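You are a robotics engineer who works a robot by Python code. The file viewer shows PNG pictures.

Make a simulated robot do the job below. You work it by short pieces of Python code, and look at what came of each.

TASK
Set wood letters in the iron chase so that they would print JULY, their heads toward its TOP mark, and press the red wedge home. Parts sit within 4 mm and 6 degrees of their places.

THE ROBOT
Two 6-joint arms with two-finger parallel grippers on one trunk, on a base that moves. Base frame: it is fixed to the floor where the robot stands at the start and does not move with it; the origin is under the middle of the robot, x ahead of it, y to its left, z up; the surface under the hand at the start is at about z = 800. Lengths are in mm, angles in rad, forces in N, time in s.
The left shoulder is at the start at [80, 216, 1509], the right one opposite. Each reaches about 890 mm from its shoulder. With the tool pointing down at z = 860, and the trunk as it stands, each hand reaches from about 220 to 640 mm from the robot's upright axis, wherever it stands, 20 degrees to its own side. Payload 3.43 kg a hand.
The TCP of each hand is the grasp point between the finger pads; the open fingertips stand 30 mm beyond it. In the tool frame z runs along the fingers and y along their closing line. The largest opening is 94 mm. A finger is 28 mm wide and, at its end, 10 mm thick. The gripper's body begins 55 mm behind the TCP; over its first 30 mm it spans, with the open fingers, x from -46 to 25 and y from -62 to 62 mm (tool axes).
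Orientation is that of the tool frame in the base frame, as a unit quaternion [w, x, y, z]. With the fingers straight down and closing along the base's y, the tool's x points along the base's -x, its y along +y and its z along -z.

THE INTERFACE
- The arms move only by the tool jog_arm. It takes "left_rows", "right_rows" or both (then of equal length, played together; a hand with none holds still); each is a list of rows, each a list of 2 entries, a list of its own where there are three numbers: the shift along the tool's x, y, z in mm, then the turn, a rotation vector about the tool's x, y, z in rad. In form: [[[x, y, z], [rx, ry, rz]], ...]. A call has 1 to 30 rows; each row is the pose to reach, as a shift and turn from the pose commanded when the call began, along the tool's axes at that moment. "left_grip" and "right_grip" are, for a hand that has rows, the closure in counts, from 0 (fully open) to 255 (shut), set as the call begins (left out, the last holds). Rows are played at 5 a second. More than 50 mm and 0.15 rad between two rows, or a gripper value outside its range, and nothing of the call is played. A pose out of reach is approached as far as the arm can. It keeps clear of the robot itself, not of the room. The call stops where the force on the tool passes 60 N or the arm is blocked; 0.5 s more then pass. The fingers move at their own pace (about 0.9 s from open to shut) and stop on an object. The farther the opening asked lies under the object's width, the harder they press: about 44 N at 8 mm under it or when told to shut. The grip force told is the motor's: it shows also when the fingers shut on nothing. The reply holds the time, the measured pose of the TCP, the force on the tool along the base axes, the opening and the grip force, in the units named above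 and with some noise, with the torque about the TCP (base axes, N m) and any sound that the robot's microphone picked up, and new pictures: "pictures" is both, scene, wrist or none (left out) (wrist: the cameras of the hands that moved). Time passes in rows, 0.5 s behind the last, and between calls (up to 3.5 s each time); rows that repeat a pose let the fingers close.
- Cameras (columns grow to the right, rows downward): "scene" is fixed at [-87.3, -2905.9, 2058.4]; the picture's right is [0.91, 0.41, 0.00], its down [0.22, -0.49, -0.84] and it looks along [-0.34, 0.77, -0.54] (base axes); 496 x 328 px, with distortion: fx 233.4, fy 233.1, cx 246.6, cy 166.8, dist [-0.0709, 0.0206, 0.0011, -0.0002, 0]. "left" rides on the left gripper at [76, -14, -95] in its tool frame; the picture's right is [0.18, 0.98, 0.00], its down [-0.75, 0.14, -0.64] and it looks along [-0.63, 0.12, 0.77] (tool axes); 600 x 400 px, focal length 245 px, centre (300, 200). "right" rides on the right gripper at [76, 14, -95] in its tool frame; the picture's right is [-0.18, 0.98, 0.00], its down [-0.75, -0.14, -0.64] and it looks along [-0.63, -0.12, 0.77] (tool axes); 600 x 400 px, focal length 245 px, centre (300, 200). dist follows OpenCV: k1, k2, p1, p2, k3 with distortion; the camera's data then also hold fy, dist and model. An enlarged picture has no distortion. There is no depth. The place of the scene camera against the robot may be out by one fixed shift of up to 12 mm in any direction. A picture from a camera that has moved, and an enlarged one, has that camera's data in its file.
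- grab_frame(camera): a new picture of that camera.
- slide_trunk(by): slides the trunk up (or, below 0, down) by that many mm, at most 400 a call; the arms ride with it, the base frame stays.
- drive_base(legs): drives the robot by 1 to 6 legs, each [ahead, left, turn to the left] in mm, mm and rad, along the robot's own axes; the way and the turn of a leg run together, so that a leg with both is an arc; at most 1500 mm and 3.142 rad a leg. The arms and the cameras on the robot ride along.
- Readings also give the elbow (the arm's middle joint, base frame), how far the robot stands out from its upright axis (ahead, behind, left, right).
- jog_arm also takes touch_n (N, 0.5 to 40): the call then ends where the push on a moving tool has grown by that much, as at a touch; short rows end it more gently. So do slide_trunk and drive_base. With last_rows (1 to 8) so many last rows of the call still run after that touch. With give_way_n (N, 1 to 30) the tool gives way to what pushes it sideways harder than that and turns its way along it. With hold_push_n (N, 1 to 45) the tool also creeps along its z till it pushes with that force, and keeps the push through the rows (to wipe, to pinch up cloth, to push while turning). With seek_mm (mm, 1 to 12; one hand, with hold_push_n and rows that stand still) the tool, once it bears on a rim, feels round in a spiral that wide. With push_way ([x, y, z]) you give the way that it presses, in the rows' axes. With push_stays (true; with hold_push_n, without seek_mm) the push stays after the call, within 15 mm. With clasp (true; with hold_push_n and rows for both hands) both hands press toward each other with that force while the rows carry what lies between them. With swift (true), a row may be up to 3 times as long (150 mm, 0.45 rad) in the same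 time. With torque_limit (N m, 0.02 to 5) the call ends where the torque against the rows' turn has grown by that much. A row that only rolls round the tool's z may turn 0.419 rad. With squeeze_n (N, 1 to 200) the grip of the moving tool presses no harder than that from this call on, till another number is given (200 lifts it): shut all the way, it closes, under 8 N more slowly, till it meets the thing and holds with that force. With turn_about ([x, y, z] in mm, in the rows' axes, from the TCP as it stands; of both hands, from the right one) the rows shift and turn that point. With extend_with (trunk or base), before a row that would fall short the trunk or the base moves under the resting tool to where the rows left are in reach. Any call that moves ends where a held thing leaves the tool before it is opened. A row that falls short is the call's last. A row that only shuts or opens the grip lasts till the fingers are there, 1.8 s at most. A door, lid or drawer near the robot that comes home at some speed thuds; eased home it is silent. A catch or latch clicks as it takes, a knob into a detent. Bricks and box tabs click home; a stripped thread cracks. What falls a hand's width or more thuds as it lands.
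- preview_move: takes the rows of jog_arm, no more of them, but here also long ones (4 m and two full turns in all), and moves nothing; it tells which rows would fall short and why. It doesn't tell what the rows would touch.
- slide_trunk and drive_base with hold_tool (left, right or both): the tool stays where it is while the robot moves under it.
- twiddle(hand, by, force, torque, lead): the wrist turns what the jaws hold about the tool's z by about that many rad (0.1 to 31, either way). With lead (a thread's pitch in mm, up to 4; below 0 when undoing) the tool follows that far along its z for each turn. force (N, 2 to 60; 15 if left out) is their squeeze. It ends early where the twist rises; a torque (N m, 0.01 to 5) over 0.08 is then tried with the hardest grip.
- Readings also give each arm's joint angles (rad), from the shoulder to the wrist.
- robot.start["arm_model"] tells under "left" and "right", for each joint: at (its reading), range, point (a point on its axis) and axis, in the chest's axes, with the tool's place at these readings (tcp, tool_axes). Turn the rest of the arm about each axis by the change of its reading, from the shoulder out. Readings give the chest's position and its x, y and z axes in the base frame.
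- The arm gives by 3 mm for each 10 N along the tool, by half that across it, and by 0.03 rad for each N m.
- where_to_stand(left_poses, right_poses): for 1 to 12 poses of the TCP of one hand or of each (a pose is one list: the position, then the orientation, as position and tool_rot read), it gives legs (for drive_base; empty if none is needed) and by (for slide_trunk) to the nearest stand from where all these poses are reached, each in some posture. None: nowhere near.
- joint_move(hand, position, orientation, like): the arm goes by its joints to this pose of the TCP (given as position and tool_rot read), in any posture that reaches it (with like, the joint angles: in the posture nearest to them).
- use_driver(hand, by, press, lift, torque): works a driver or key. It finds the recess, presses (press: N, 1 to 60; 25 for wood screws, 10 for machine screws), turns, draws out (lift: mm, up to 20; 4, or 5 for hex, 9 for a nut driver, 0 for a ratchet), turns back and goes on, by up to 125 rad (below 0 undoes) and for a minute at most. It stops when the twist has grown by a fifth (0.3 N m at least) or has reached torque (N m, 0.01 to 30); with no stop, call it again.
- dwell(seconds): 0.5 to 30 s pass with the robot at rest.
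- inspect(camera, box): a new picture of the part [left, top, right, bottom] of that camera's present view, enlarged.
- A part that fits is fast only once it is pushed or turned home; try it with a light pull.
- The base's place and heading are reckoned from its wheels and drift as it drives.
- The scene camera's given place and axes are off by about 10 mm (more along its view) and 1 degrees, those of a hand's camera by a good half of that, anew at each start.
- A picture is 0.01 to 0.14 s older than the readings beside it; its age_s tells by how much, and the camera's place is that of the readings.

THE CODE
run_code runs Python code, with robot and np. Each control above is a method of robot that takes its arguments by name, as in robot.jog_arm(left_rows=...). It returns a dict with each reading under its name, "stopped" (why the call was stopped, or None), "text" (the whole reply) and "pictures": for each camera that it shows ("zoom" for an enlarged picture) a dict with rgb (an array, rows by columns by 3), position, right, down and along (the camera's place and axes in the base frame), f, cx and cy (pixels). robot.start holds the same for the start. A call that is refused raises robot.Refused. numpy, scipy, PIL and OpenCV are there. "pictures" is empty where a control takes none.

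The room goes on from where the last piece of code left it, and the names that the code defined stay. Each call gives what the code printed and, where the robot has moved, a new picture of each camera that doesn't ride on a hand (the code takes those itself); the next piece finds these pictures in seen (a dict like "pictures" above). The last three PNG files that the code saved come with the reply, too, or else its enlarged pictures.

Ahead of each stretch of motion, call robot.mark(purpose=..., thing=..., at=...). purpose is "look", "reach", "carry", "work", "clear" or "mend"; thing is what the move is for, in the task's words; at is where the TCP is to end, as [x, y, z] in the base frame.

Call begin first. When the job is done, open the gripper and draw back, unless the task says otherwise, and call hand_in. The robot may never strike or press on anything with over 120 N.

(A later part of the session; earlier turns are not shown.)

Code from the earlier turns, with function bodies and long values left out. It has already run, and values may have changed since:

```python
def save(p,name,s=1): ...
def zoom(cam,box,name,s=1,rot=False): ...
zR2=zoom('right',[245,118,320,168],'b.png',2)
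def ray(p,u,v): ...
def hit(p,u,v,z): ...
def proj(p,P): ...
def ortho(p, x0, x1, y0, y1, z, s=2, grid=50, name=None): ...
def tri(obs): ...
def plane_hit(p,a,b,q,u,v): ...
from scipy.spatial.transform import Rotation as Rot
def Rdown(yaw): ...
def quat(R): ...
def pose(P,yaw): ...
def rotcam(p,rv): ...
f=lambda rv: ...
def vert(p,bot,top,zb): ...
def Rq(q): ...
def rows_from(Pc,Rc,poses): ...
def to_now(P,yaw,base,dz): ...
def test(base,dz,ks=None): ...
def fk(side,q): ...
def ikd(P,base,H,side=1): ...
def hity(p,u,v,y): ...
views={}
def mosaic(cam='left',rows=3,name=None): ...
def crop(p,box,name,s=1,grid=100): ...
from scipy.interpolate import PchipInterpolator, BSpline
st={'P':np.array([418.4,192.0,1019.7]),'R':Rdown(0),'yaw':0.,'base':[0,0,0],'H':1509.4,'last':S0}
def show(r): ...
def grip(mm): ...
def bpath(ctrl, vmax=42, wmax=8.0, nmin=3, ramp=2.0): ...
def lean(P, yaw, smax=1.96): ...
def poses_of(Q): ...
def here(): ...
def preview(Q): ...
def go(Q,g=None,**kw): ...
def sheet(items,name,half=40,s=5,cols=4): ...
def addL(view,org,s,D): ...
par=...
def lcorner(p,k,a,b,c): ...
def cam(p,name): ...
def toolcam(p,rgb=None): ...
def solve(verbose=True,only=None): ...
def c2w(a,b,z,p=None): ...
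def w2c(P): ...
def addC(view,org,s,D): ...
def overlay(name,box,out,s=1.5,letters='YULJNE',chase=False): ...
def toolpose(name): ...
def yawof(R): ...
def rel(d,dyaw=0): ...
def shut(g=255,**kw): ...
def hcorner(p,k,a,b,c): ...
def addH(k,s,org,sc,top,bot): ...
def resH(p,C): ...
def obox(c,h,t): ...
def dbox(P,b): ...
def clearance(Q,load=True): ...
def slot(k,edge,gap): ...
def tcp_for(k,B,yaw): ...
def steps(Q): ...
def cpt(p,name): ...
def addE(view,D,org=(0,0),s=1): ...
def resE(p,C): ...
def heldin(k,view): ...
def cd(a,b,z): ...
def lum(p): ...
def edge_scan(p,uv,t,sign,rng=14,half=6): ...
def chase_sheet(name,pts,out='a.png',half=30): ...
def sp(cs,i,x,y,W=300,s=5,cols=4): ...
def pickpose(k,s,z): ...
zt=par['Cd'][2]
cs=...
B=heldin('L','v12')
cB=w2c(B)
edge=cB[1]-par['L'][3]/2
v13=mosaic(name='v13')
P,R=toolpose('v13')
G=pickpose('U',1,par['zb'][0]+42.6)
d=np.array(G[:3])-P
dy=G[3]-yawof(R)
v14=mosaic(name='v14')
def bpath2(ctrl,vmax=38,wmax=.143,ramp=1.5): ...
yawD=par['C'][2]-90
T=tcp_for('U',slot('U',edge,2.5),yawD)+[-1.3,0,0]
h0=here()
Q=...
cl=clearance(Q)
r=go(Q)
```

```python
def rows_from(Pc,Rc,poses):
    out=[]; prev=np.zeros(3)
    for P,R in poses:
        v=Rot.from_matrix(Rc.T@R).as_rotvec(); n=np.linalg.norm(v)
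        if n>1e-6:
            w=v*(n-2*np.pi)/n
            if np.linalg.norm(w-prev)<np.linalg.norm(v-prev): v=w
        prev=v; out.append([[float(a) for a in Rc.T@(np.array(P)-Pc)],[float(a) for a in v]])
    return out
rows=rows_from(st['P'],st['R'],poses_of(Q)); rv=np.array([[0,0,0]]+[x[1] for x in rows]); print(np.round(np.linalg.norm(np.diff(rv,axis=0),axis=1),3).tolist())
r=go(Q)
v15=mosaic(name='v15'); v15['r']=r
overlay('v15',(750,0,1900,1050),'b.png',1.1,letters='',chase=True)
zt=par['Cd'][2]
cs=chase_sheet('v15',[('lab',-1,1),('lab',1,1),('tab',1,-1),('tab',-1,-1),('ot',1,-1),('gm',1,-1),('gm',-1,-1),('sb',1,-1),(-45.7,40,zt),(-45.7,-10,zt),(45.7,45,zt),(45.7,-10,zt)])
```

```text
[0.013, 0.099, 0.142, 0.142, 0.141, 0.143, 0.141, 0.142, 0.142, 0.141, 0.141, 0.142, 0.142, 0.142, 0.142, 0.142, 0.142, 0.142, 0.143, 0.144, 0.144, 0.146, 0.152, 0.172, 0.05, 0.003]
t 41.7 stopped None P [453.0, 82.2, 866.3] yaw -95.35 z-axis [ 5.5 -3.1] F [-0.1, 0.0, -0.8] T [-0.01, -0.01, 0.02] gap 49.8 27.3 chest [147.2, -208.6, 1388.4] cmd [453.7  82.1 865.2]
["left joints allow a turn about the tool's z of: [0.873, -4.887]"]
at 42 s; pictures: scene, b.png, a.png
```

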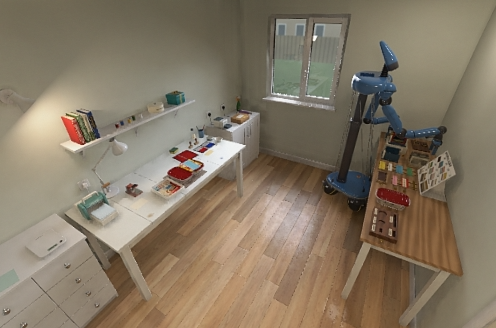

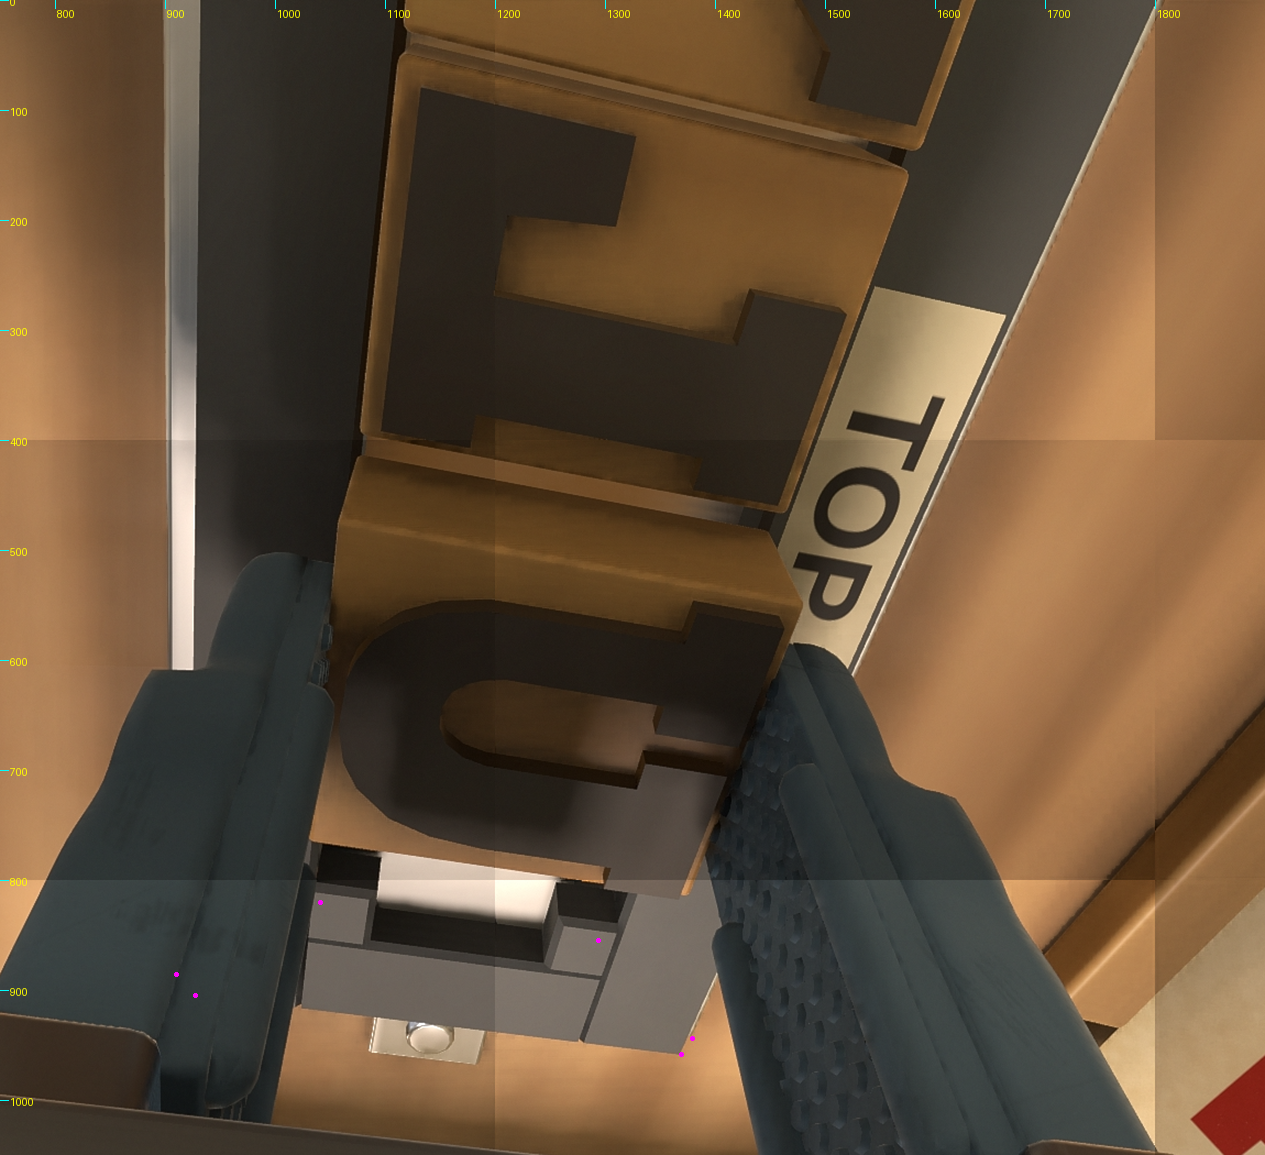

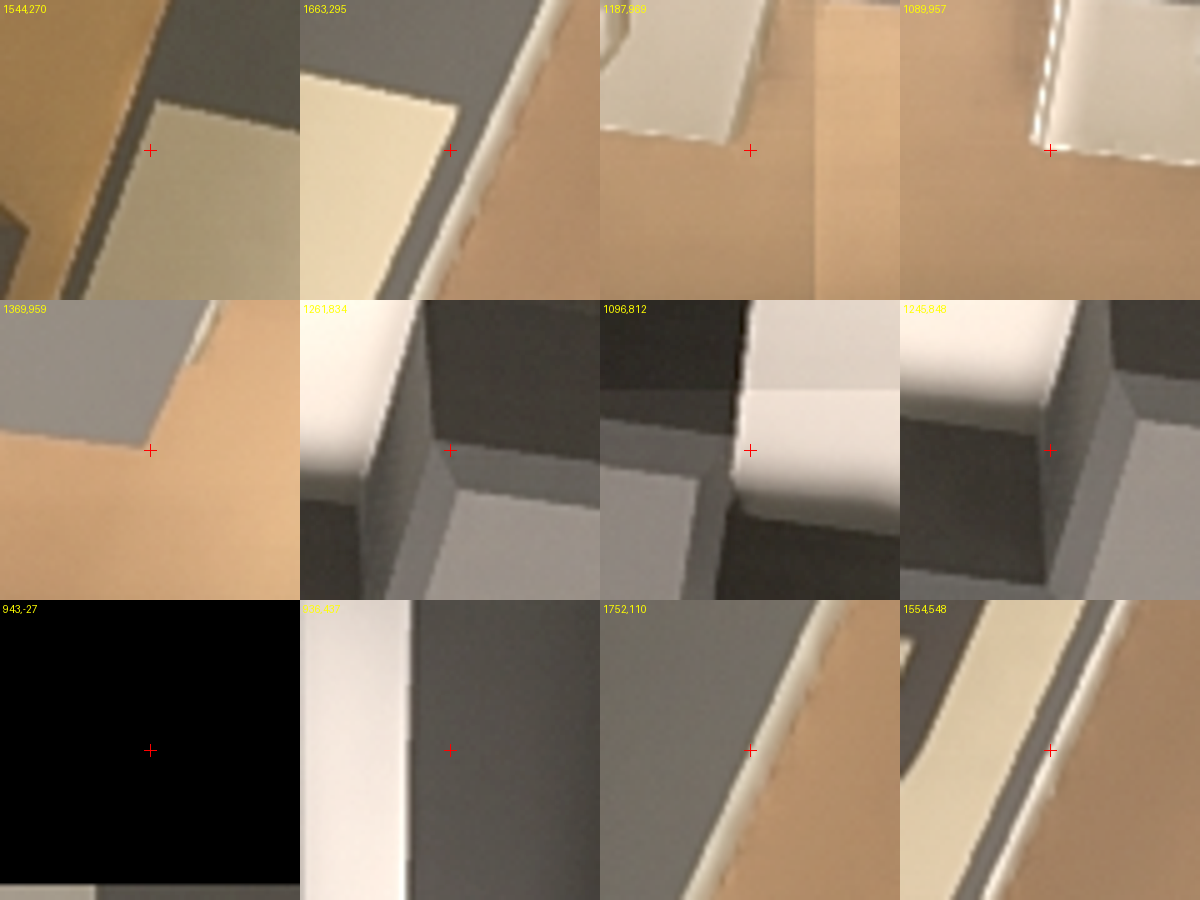

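```python
addC('v15',(0,0),1,{('lab',-1,1):sp(cs,0,156,99),('lab',1,1):sp(cs,1,460,106),('tab',1,-1):sp(cs,2,730,145),('tab',-1,-1):sp(cs,3,1031,145),('ot',1,-1):sp(cs,4,143,447),('gm',1,-1):sp(cs,5,433,438),('gm',-1,-1):sp(cs,6,735,437),('sb',1,-1):sp(cs,7,1037,435)})
addE('v15',{('ot',-1):[sp(cs,8,96,893),sp(cs,9,409,750)],('ot',1):[sp(cs,10,751,750),sp(cs,11,1049,750)]})
rr=solve(only=['ct','C','Cd','Ce','nv15','zb'])
B=heldin('U','v15')
c=cam(par,'v15'); zf=par['Cd'][2]-par['Cd'][3]
for u,v in[(359,434),(785,514),(397,52),(910,171),(402,28),(920,152)]: print('corner',w2c(hit(c,750+u/1.1,v/1.1,zf+par['hb'][0])))
```

```text
rms [0.95, 0.54, 0.56, 0.67, 1.69, 0.66, 0.49]
ct [-8.27, -3.82, 7.37] sd [0.31, 0.18, 0.5]
C [457.25, 105.89, -5.58] sd [0.34, 0.41, 0.08]
Cd [45.91, 104.86, 816.04, 9.89, 8.17, 5.53, 25.88, 1.2] sd [0.18, 0.39, 0.79, 0.11, 0.47, 0.07, 0.1, 0.02]
Ce [86.47, -87.08, -75.41, 15.56] sd [0.41, 0.39, 0.3, 0.11]
nv15 [0.43, -0.66, -0.9, -0.05, -0.0, 0.07] sd 
zb [808.67] sd [0.69]
tool [454.2  81.9 864.5] yaw err 0.17 tilt [ 3.1 -1.8] | letter a -0.55  b edges -1.64 -44.17  above floor 17.21
corner [-25.8   1.5 825.9]
corner [ 24.9   1.7 825.9]
corner [-26.1  36.4 825.9]
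corner [ 24.7  36.6 825.9]
corner [-25.8  38.2 825.9]
corner [ 25.   38.2 825.9]
at 42 s; pictures: none, as the robot has not moved
```

```python
Q=np.array([rel(cd(a,b,z),-.15) for a,b,z in[(.3,.6,-2),(.4,1.2,-5),(.4,1.5,-8.5),(.4,1.8,-12),(.4,2.5,-15),(.4,4.2,-16),(.4,5.8,-16.6),(.4,6,-18)]])
r=go(Q,touch_n=6)
v16=mosaic(name='v16'); v16['r']=r
overlay('v16',(750,0,1900,1050),'b.png',1.1,letters='',chase=True)
zt=par['Cd'][2]
cs=chase_sheet('v16',[('lab',-1,1),('lab',1,1),('tab',1,-1),('tab',-1,-1),('ot',1,-1),('gm',1,-1),('gm',-1,-1),('sb',1,-1),(-45.7,35,zt),(-45.7,-10,zt),(45.7,45,zt),(45.7,-10,zt)])
```

```text
t 43.5 stopped None P [455.7, 87.9, 849.1] yaw -95.35 z-axis [ 4.2 -1.6] F [-0.9, 0.3, 3.3] T [0.06, 0.13, -0.03] gap 49.8 27.1 chest [146.9, -209.2, 1388.5] cmd [454.7  88.  847.2]
["left joints allow a turn about the tool's z of: [0.873, -4.887]"]
at 44 s; pictures: scene, b.png, a.png
```

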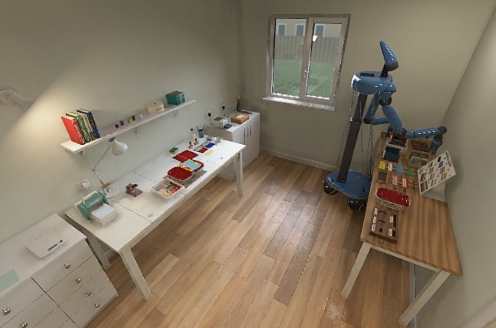

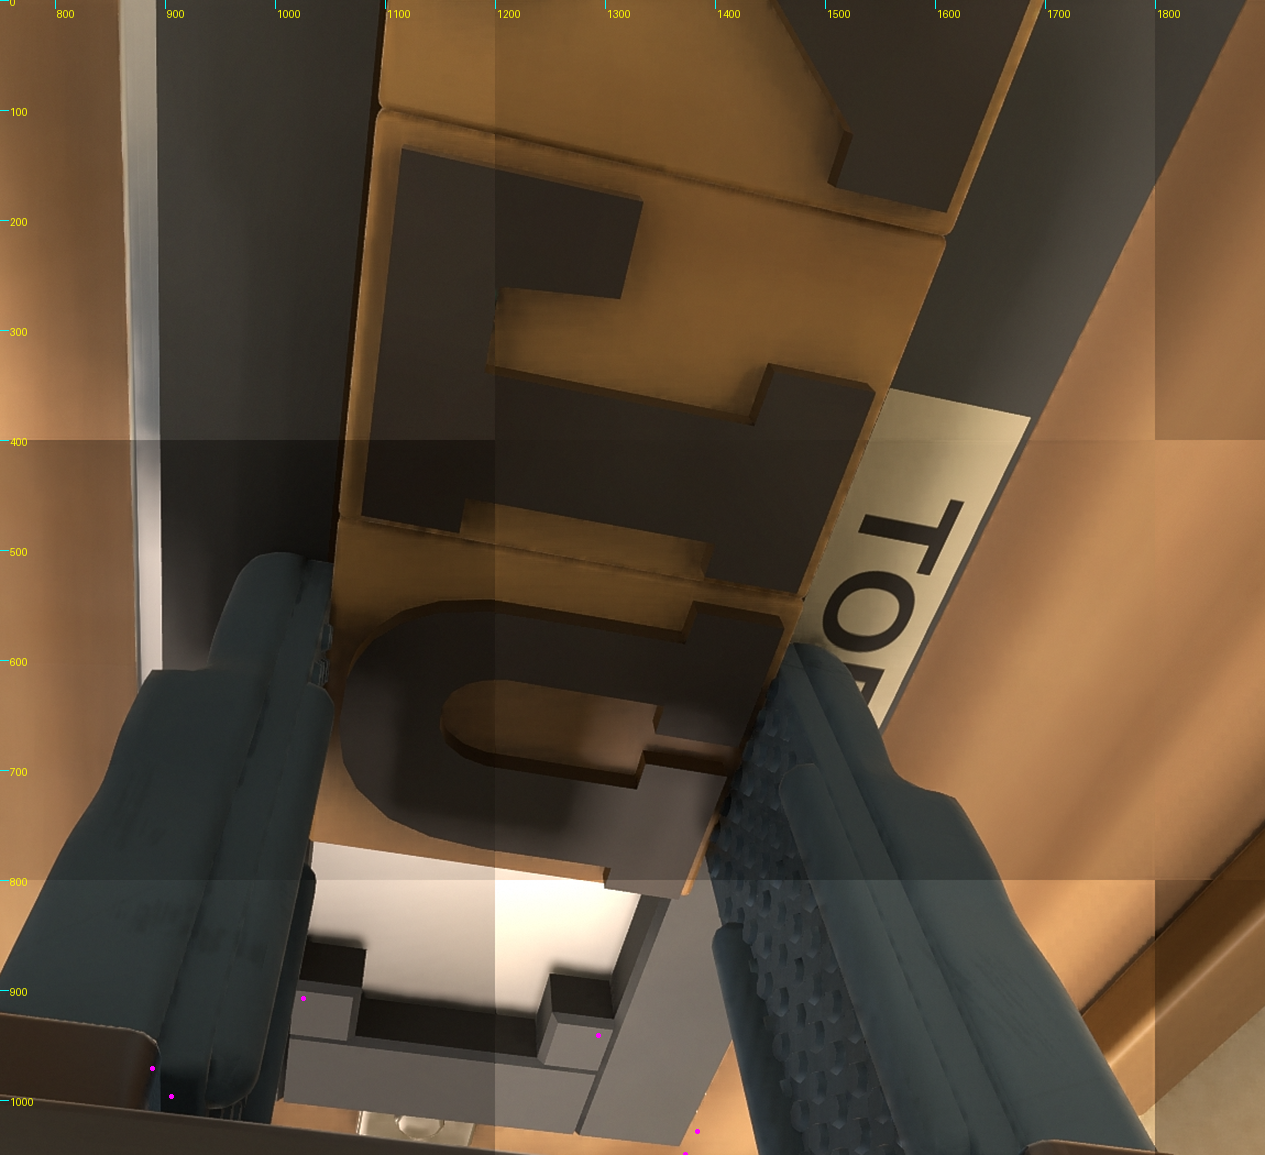

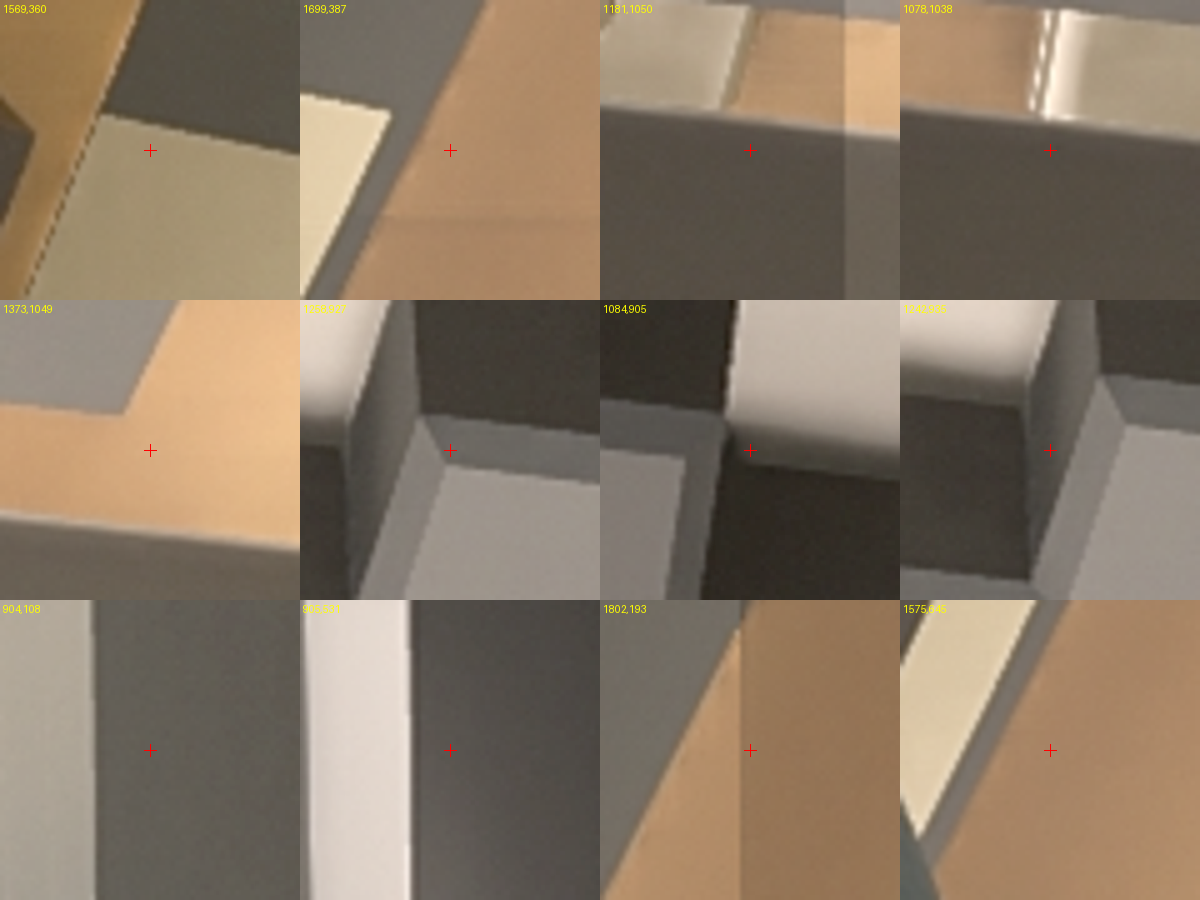

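```python
addC('v16',(0,0),1,{('lab',1,1):sp(cs,1,392,112),('ot',1,-1):sp(cs,4,123,414),('gm',1,-1):sp(cs,5,421,414),('gm',-1,-1):sp(cs,6,726,412),('sb',1,-1):sp(cs,7,1022,408)})
addE('v16',{('ot',-1):[sp(cs,8,95,750),sp(cs,9,411,750)],('ot',1):[sp(cs,10,677,750),sp(cs,11,994,750)]})
rr=solve(only=['Ce','nv16','J'])
B=heldin('U','v16'); cB=w2c(B); edge=cB[1]-par['U'][3]/2
assert abs(cB[2]-par['Cd'][2]+par['Cd'][3])<1.2
G=pickpose('J',1,872); print(G)
nb=obox([par['N'][0],par['N'][1],820],[25.2,par['N'][3]/2,12],par['N'][2])
fp=np.array([[x,-42,30] for x in np.linspace(-14,14,8)])@Rdown(G[3]).T+[G[0],G[1],851]; print('finger to N',dbox(fp,nb).min())
h0=here()
Q=bpath2([h0,[h0[0],h0[1],905,h0[3]],[480,90,965,-80],[590,93,970,-35],[G[0]-40,G[1],968,15],[G[0],G[1],925,G[3]],[G[0]-.5,G[1]+.5,872,G[3]]],vmax=36,wmax=.135)
cl=clearance(Q,False); print(len(Q),steps(Q),cl,Q[:3],Q[-3:])
assert cl['tip-card']>15
robot.mark(purpose='clear',thing='wood letter U',at=[float(h0[0]),float(h0[1]),900])
r=shut(grip(62))
robot.mark(purpose='reach',thing='wood letter J',at=[float(G[0]),float(G[1]),852])
r=go(Q)
v17=mosaic(name='v17'); v17['r']=r
overlay('v17',(400,0,1800,1000),'a.png',1,letters='JNE')
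```

```text
rms [0.95, 0.55, 0.57, 0.65, 1.91, 0.66, 0.48]
Ce [86.57, -87.15, -75.51, 15.55] sd [0.4, 0.37, 0.29, 0.09]
nv16 [0.83, -0.13, 0.87, -0.09, -0.02, 0.0] sd 
J [745.11, 97.16, 126.18, 30.6] sd [0.35, 0.43, 0.15, 0.18]
tool [455.1  88.3 847.7] yaw err 0.18 tilt [ 2.  -1.1] | letter a -0.14  b edges 4.75 -37.80  above floor 0.77
[np.float64(745.1069461072859), np.float64(97.16120073580754), 872, np.float64(36.18096693425983)]
finger to N 7.009370979517158
22 (np.float64(34.13222249121964), 0.1289593900176358) {'tip-card': 28, 'body-card': 43, '-lean': -11} [[454.9  88.  858.6 -95.6]
 [458.2  88.2 892.6 -93.6]
 [467.2  88.8 922.  -88.7]] [[738.1  97.3 916.8  32.6]
 [744.3  97.6 883.4  36. ]
 [744.6  97.7 872.   36.2]]
t 44.3 stopped None P [454.0, 87.7, 848.3] yaw -95.43 z-axis [ 2.8 -0.1] F [0.3, -0.1, 0.3] T [0.0, 0.0, 0.01] gap 61.6 0.0 chest [147.2, -208.5, 1388.4] cmd [454.7  88.  847.2]
["left joints allow a turn about the tool's z of: [0.873, -4.887]"]
t 49.2 stopped None P [744.7, 98.3, 871.2] yaw 36.22 z-axis [ 3.1 -3.2] F [-0.3, 0.3, 0.3] T [0.01, 0.01, 0.01] gap 61.6 0.0 chest [147.0, -208.6, 1388.4] cmd [744.6  97.7 872. ]
["left joints allow a turn about the tool's z of: [3.316, -2.443]"]
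at 49 s; pictures: scene, a.png
```

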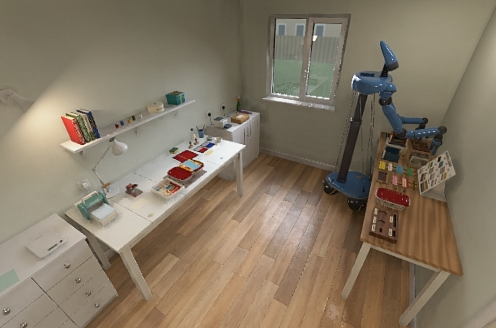

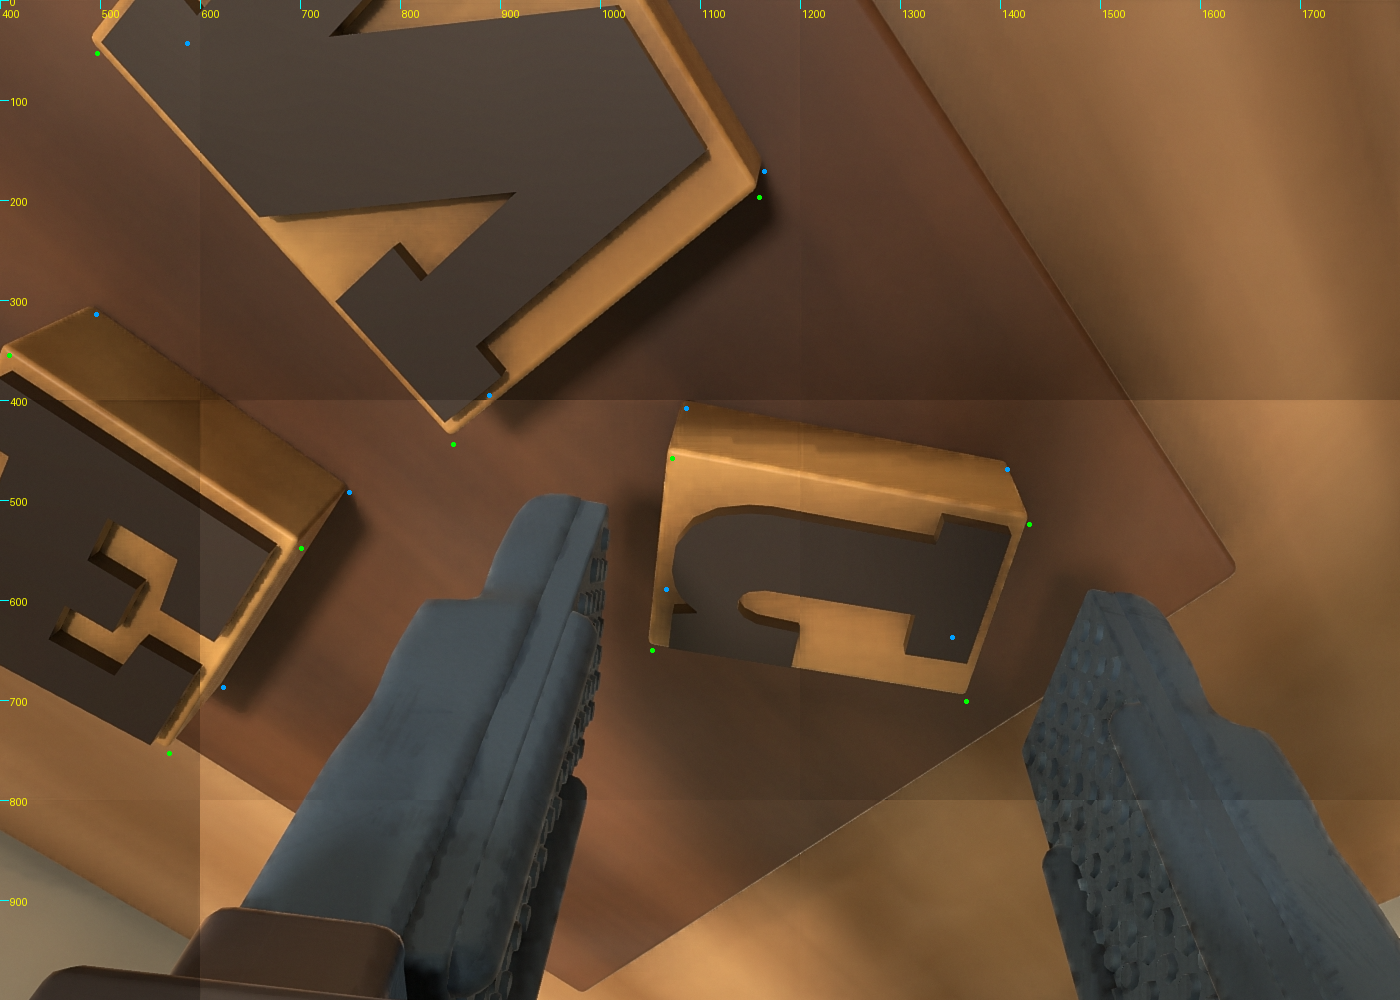

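```python
addL('v17',(400,0),1,{'J':([(668,450),(1028,517),(965,694),(648,643)],[(683,400),(1005,462)]),'N':([(91,37),(450,435),(757,187)],[]),'E':([(4,346),(298,540),(165,747)],[(91,305),(346,485)])})
rr=solve(only=['h','zb','J','nv17'])
P,R=toolpose('v17'); G=pickpose('J',1,par['zb'][0]+42.6); d=np.array(G[:3])-P; dy=G[3]-yawof(R); print(P,d,dy)
assert abs(d[:2]).max()<3.5 and -23<d[2]<-15
r=go(bpath([here(),rel(d*[.7,.7,1],dy)],vmax=10))
if r['stopped'] is None and abs(r['left_wrist_force'][2])<3:
    r=shut(255,squeeze_n=30)
v18=mosaic(name='v18'); v18['r']=r
crop(v18,(900,300,1600,900),'a.png',2)
```

```text
rms [0.94, 0.55, 0.57, 0.65, 1.87, 0.66, 0.48]
h [50.42] sd [0.1]
zb [808.56] sd [0.64]
J [745.11, 96.99, 126.23, 30.52] sd [0.33, 0.4, 0.12, 0.12]
nv17 [0.45, 0.8, 0.2, 0.04, -0.01, 0.05] sd 
[745.7  98.4 872. ] [ -0.6  -1.4 -20.9] -0.10453866391387123
t 50.4 stopped None P [743.3, 96.4, 852.8] yaw 36.22 z-axis [ 3.1 -3.2] F [0.0, -0.2, -0.2] T [0.0, 0.05, -0.01] gap 61.6 0.0 chest [147.2, -208.6, 1388.4] cmd [744.2  96.7 851.1]
["left joints allow a turn about the tool's z of: [3.316, -2.443]"]
t 51.6 stopped None P [743.2, 96.1, 852.5] yaw 36.22 z-axis [ 3.1 -3.2] F [0.4, -0.1, 0.6] T [-0.02, 0.0, -0.02] gap 49.9 27.6 chest [147.3, -208.6, 1388.4] cmd [744.2  96.7 851.1]
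["left joints allow a turn about the tool's z of: [3.316, -2.443]"]
at 52 s; pictures: scene, a.png
```

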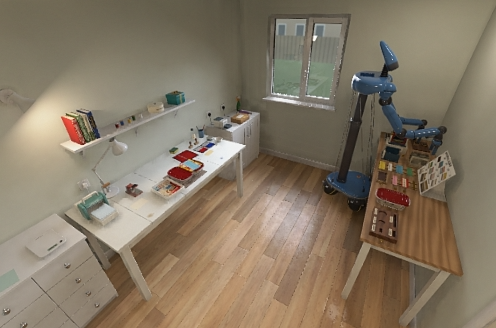

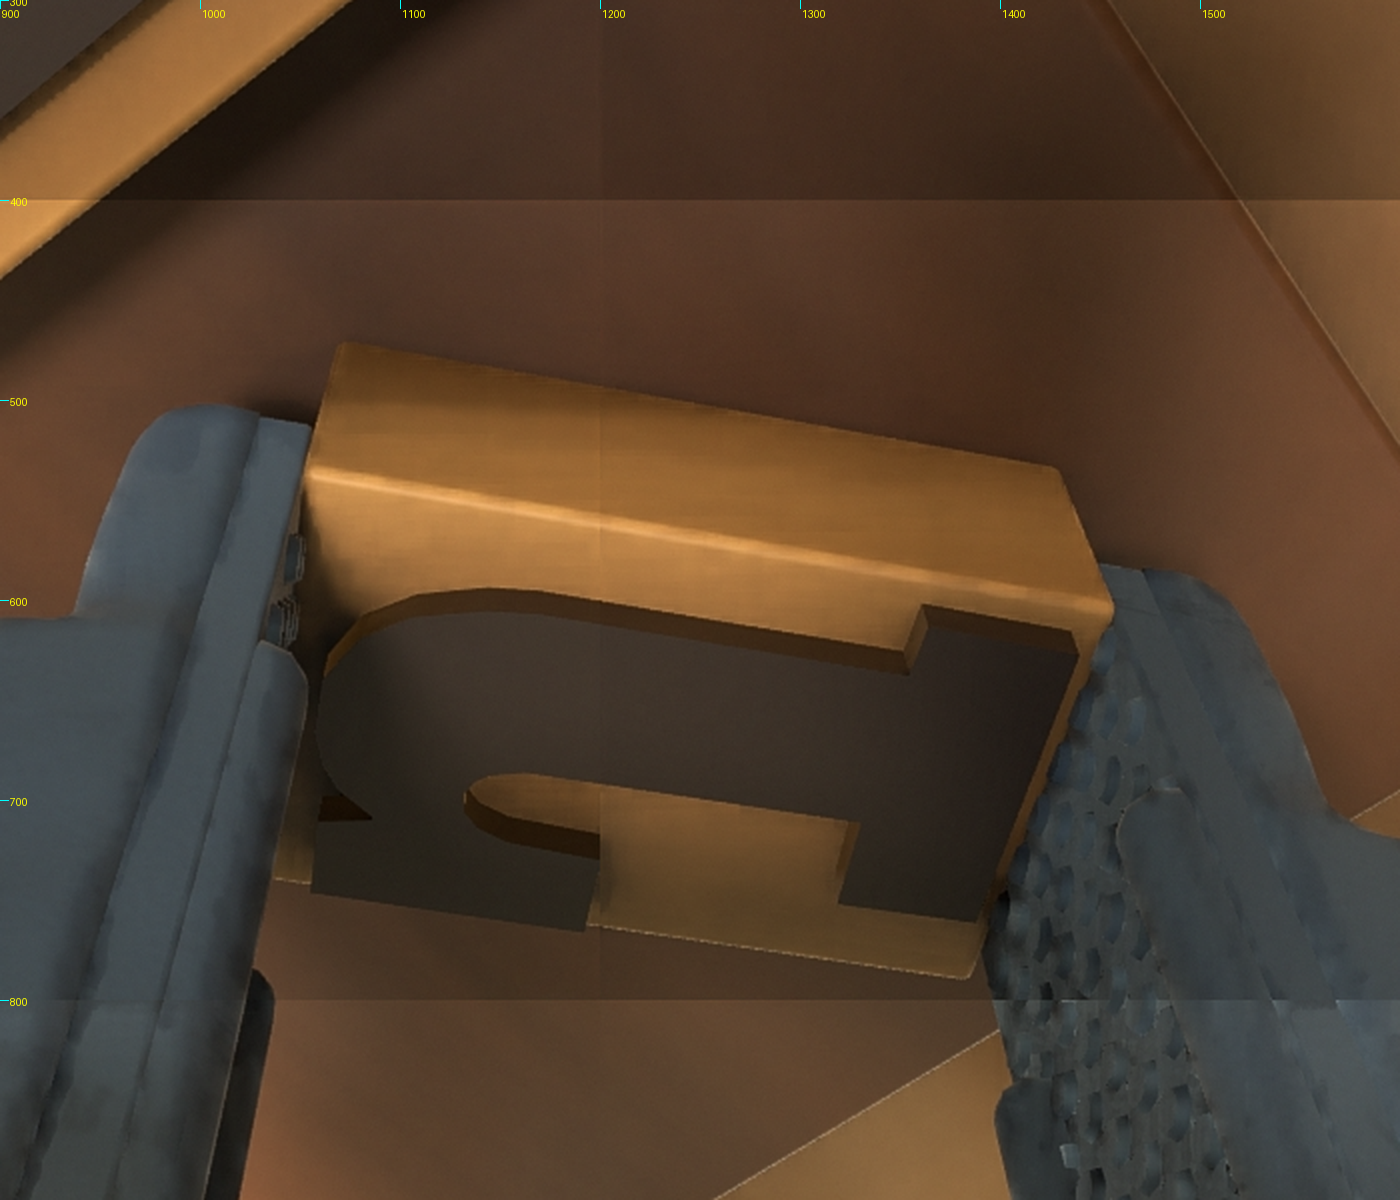

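```python
addH('J',1,(900,300),2,[(305,470),(1116,608),(970,979)],[(339,340),(1058,467)])
rr=solve(only=['J','HJ'])
yawD=par['C'][2]-90
T=tcp_for('J',slot('J',edge,3.0),yawD)+[-.6,0,0]; print(T)
h0=here()
Q=bpath2([h0,[h0[0]+2,h0[1],910,h0[3]-1],[725,93,978,12],[635,80,982,-25],[530,60,977,-68],[T[0],T[1]-1,945,yawD],[T[0],T[1],T[2]+17,yawD]],vmax=36,wmax=.135)
cl=clearance(Q); print(len(Q),cl,steps(Q)); print(Q[-4:])
assert len(Q)<=30 and min(v for k,v in cl.items() if k not in('-lean','reach'))>15 and steps(Q)[1]<.15
robot.mark(purpose='carry',thing='wood letter J',at=[float(a) for a in T])
r=go(Q)
v19=mosaic(name='v19'); v19['r']=r
overlay('v19',(750,0,1900,1050),'b.png',1.1,letters='',chase=True)
zt=par['Cd'][2]
cs=chase_sheet('v19',[('lab',-1,-1),('lab',1,-1),('tab',1,-1),('tab',-1,-1),(-45.9,-5,zt),(-45.9,-50,zt),(45.9,10,zt),(45.9,-45,zt)])
```

```text
rms [0.94, 0.55, 0.56, 0.65, 1.87, 0.59, 0.48]
J [745.12, 96.99, 126.22, 30.51] sd [0.33, 0.4, 0.12, 0.11]
HJ [-0.34, -0.01, 41.48, -0.09, 0.01, 0.16] sd [0.3, 0.09, 0.53, 0.13, 0.21, 0.29]
[451.1  50.5 847.2]
22 {'tip-card': 27, 'body-card': 40, '-lean': -13} (np.float64(34.41519594333884), 0.12941637722801416)
[[470.6  52.4 938.2 -88.7]
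 [456.7  50.7 909.6 -93.6]
 [451.4  50.4 875.7 -95.5]
 [451.1  50.5 864.2 -95.6]]
t 56.5 stopped None P [450.7, 51.7, 862.7] yaw -95.27 z-axis [1.6 4.2] F [0.4, 0.9, -0.9] T [-0.03, 0.0, -0.01] gap 49.9 27.8 chest [147.2, -208.6, 1388.4] cmd [451.1  50.5 864.2]
["left joints allow a turn about the tool's z of: [1.047, -4.887]"]
at 56 s; pictures: scene, b.png, a.png
```

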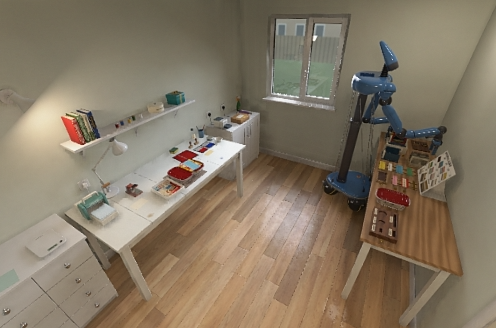

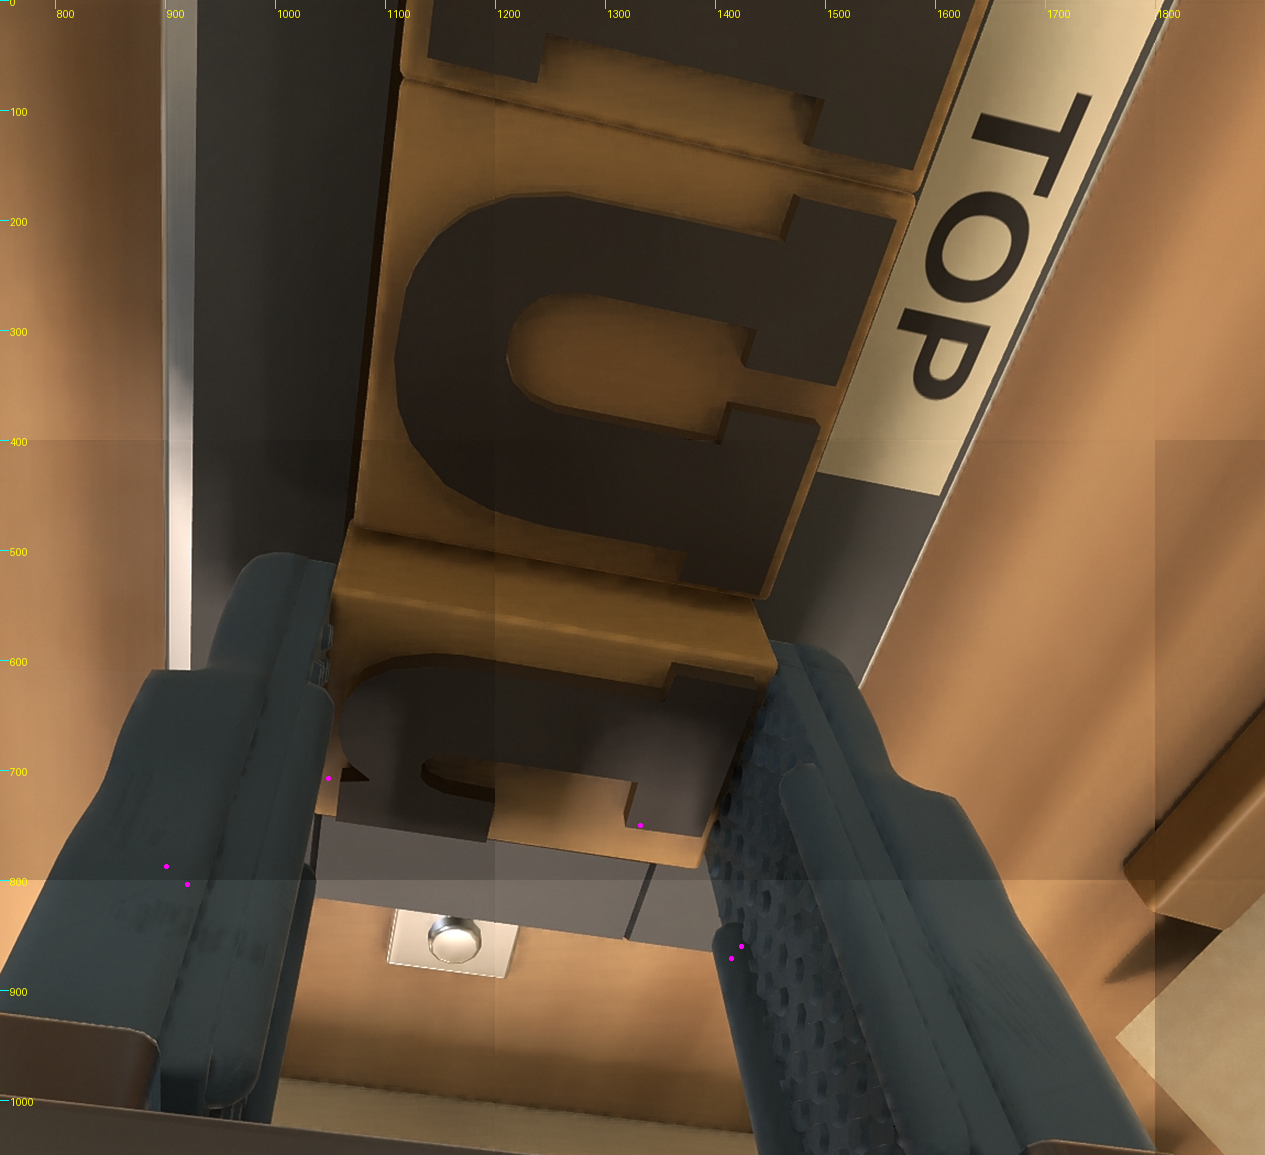

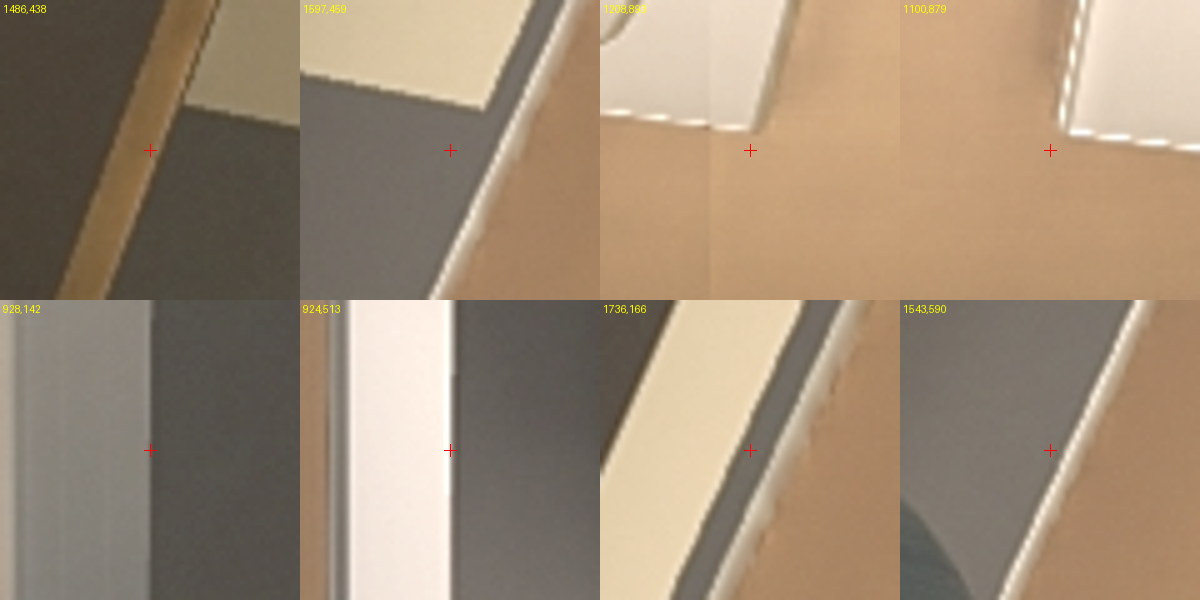

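```python
addC('v19',(0,0),1,{('lab',1,-1):sp(cs,1,485,111),('tab',1,-1):sp(cs,2,758,134),('tab',-1,-1):sp(cs,3,1059,134)})
addE('v19',{('ot',-1):[sp(cs,4,151,450),sp(cs,5,454,450)],('ot',1):[sp(cs,6,774,450),sp(cs,7,1065,450)]})
rr=solve(only=['Ce','nv19'])
B=heldin('J','v19'); cB=w2c(B); zf=par['Cd'][2]-par['Cd'][3]
c=cam(par,'v19'); e2=[w2c(hit(c,750+u/1.1,v/1.1,zf+par['hb'][0])) for u,v in[(354,523),(767,601)]]; print(e2)
gap=np.mean([e[1] for e in e2])-(cB[1]+par['J'][3]/2); hz=cB[2]-zf; da=-cB[0]-.2; print(gap,hz,da)
P,R=toolpose('v19'); dy=yawD-yawof(R)
assert 0.3<gap<6 and abs(da)<2.5 and hz>11
Q=np.array([rel(cd(a,b,z),dy) for a,b,z in[(da*.7,0,-1.5),(da,(gap-2)*.5,-4),(da,gap-2,-7),(da,gap-2,-10),(da,gap-1.5,-hz+2.5),(da,gap,-hz+1),(da,gap+.6,-hz-.8)]])
r=go(Q,touch_n=6)
v20=mosaic(name='v20'); v20['r']=r
overlay('v20',(750,0,1900,1050),'b.png',1.1,letters='',chase=True)
cs=chase_sheet('v20',[('lab',-1,-1),('lab',1,-1),('tab',1,-1),('tab',-1,-1),(-45.9,-5,zt),(-45.9,-45,zt),(45.9,10,zt),(45.9,-40,zt)])
```

```text
rms [0.94, 0.56, 0.56, 0.64, 1.8, 0.59, 0.47]
Ce [86.5, -87.09, -75.46, 15.54] sd [0.39, 0.36, 0.28, 0.09]
nv19 [-0.25, -0.9, -0.36, -0.06, 0.01, -0.0] sd 
tool [451.   52.3 861.4] yaw err 0.16 tilt [0.3 3.6] | letter a -0.88  b edges -39.25 -69.76  above floor 14.05
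[array([-25.4, -37.7, 825.4]), array([ 25.3, -38.1, 825.4])]
1.3400666650292052 14.047519164392952 0.6834765417702655
t 58.3 stopped None P [452.2, 52.2, 849.5] yaw -95.27 z-axis [0.1 2.8] F [-1.1, -2.2, 1.0] T [-0.04, 0.03, -0.02] gap 49.9 27.8 chest [146.9, -208.9, 1388.4] cmd [452.   52.4 849.4]
["left joints allow a turn about the tool's z of: [1.047, -4.887]"]
at 58 s; pictures: scene, b.png, a.png
```

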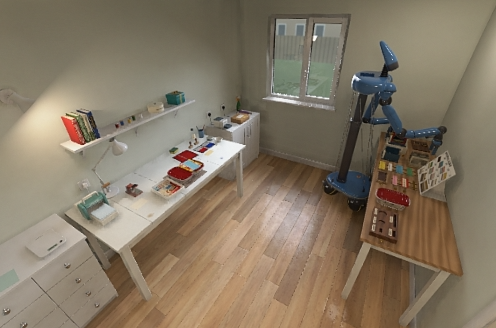

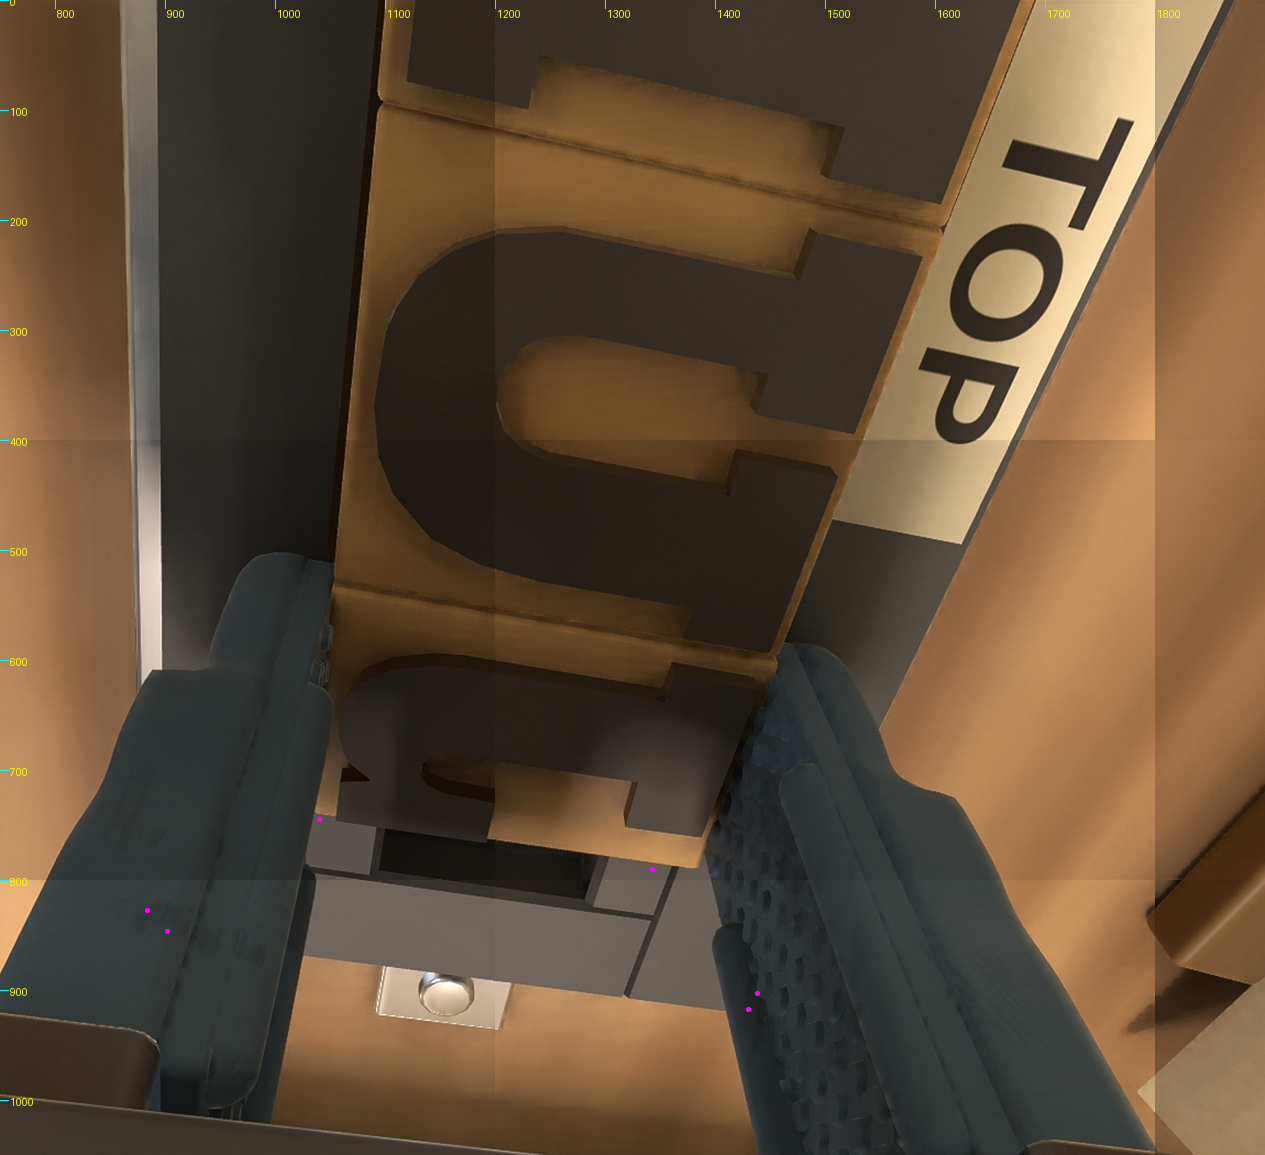

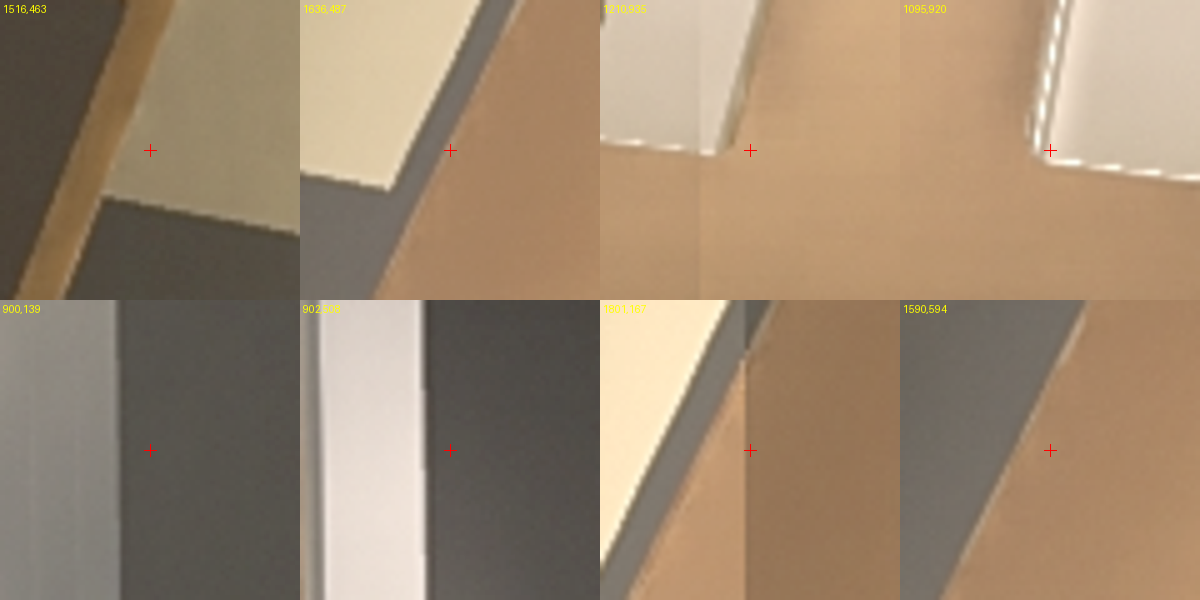

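```python
addC('v20',(0,0),1,{('lab',1,-1):sp(cs,1,390,191),('tab',1,-1):sp(cs,2,724,157),('tab',-1,-1):sp(cs,3,1032,161)})
addE('v20',{('ot',-1):[sp(cs,4,119,450),sp(cs,5,425,450)],('ot',1):[sp(cs,6,698,450),sp(cs,7,1013,450)]})
rr=solve(only=['Ce','nv20','nzR1','odo','C','Cd'])
B=heldin('J','v20'); cB=w2c(B); edge=cB[1]-par['J'][3]/2
views['zR2']=zR2; r2=mosaic('right',name='r2')
p2=dict(par); 
for n in('zR2','r1','r2','r0'): p2['n'+n]=par['nzR1']
cA=cam(p2,'zR2'); cB1=cam(p2,'r1')
f=lambda u,v:(1520+u/4,v/4)
for n,a,b in[('w',(418,530),(464,238)),('w',(687,598),(797,377)),('w',(724,474),(928,128)),('wtop',(431,527),(487,230)),('wtop',(715,484),(918,140)),('wtop',(458,418),(594,6)),('holder',(277,548),(165,370)),('holder',(776,676),(776,615)),('hole',(398,490),(364,254)),('hole',(757,402),(912,93))]:
    print(n,tri([(cA,a[0]/2,a[1]/2),(cB1,*f(*b))]))
print(vert(cA,(371,136),(359,196),800.5), hit(cB1,*f(113,352),800.5))
ortho(cA,680,780,-360,-260,832,9,10,'a.png')
ortho(cB1,680,780,-360,-260,832,9,10,'b.png')
crop(r2,(0,0,2400,1200),'c.png',.5,200)
```

```text
rms [0.94, 0.55, 0.57, 0.63, 1.9, 0.59, 0.47]
Ce [86.56, -87.15, -75.51, 15.55] sd [0.39, 0.35, 0.28, 0.09]
nv20 [0.7, 1.08, 0.47, -0.0, -0.02, -0.01] sd 
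nzR1 [-0.02, 4.68, -2.81, 0.05, -0.87, -0.29] sd 
odo [-3.22, 5.67, 0.1] sd [0.78, 0.81, 0.08]
C [457.07, 105.98, -5.58] sd [0.28, 0.31, 0.08]
Cd [45.98, 104.98, 815.58, 9.91, 8.18, 5.54, 25.91, 1.21] sd [0.16, 0.36, 0.65, 0.11, 0.46, 0.07, 0.09, 0.02]
tool [452.1  53.  848.8] yaw err 0.21 tilt [-1.6  3.8] | letter a 0.09  b edges -38.19 -68.70  above floor 1.60
w (array([ 729. , -311. ,  829.4]), array([0.8, 0.8]))
w (array([ 743. , -284.4,  828.9]), array([0.9, 0.9]))
w (array([ 728.7, -277.1,  829.3]), array([0.9, 0.9]))
wtop (array([ 728.7, -309.4,  829.7]), array([0.9, 0.9]))
wtop (array([ 729.2, -278.2,  830.3]), array([0.9, 0.9]))
wtop (array([ 716.4, -303.1,  830.4]), array([0.8, 0.8]))
holder (array([ 734.7, -329.8,  817.3]), array([0.9, 0.9]))
holder (array([ 761.8, -278.6,  816.7]), array([0.8, 0.8]))
hole (array([ 730.1, -314.6,  817.5]), array([0.8, 0.8]))
hole (array([ 727.7, -273.4,  816.8]), array([1.1, 1.1]))
(array([ 696.1, -310.5,  800.5]), array([ 696.2, -310.4,  815.2])) [ 735.8 -328.8  800.5]
at 58 s; pictures: a.png, b.png, c.png
```

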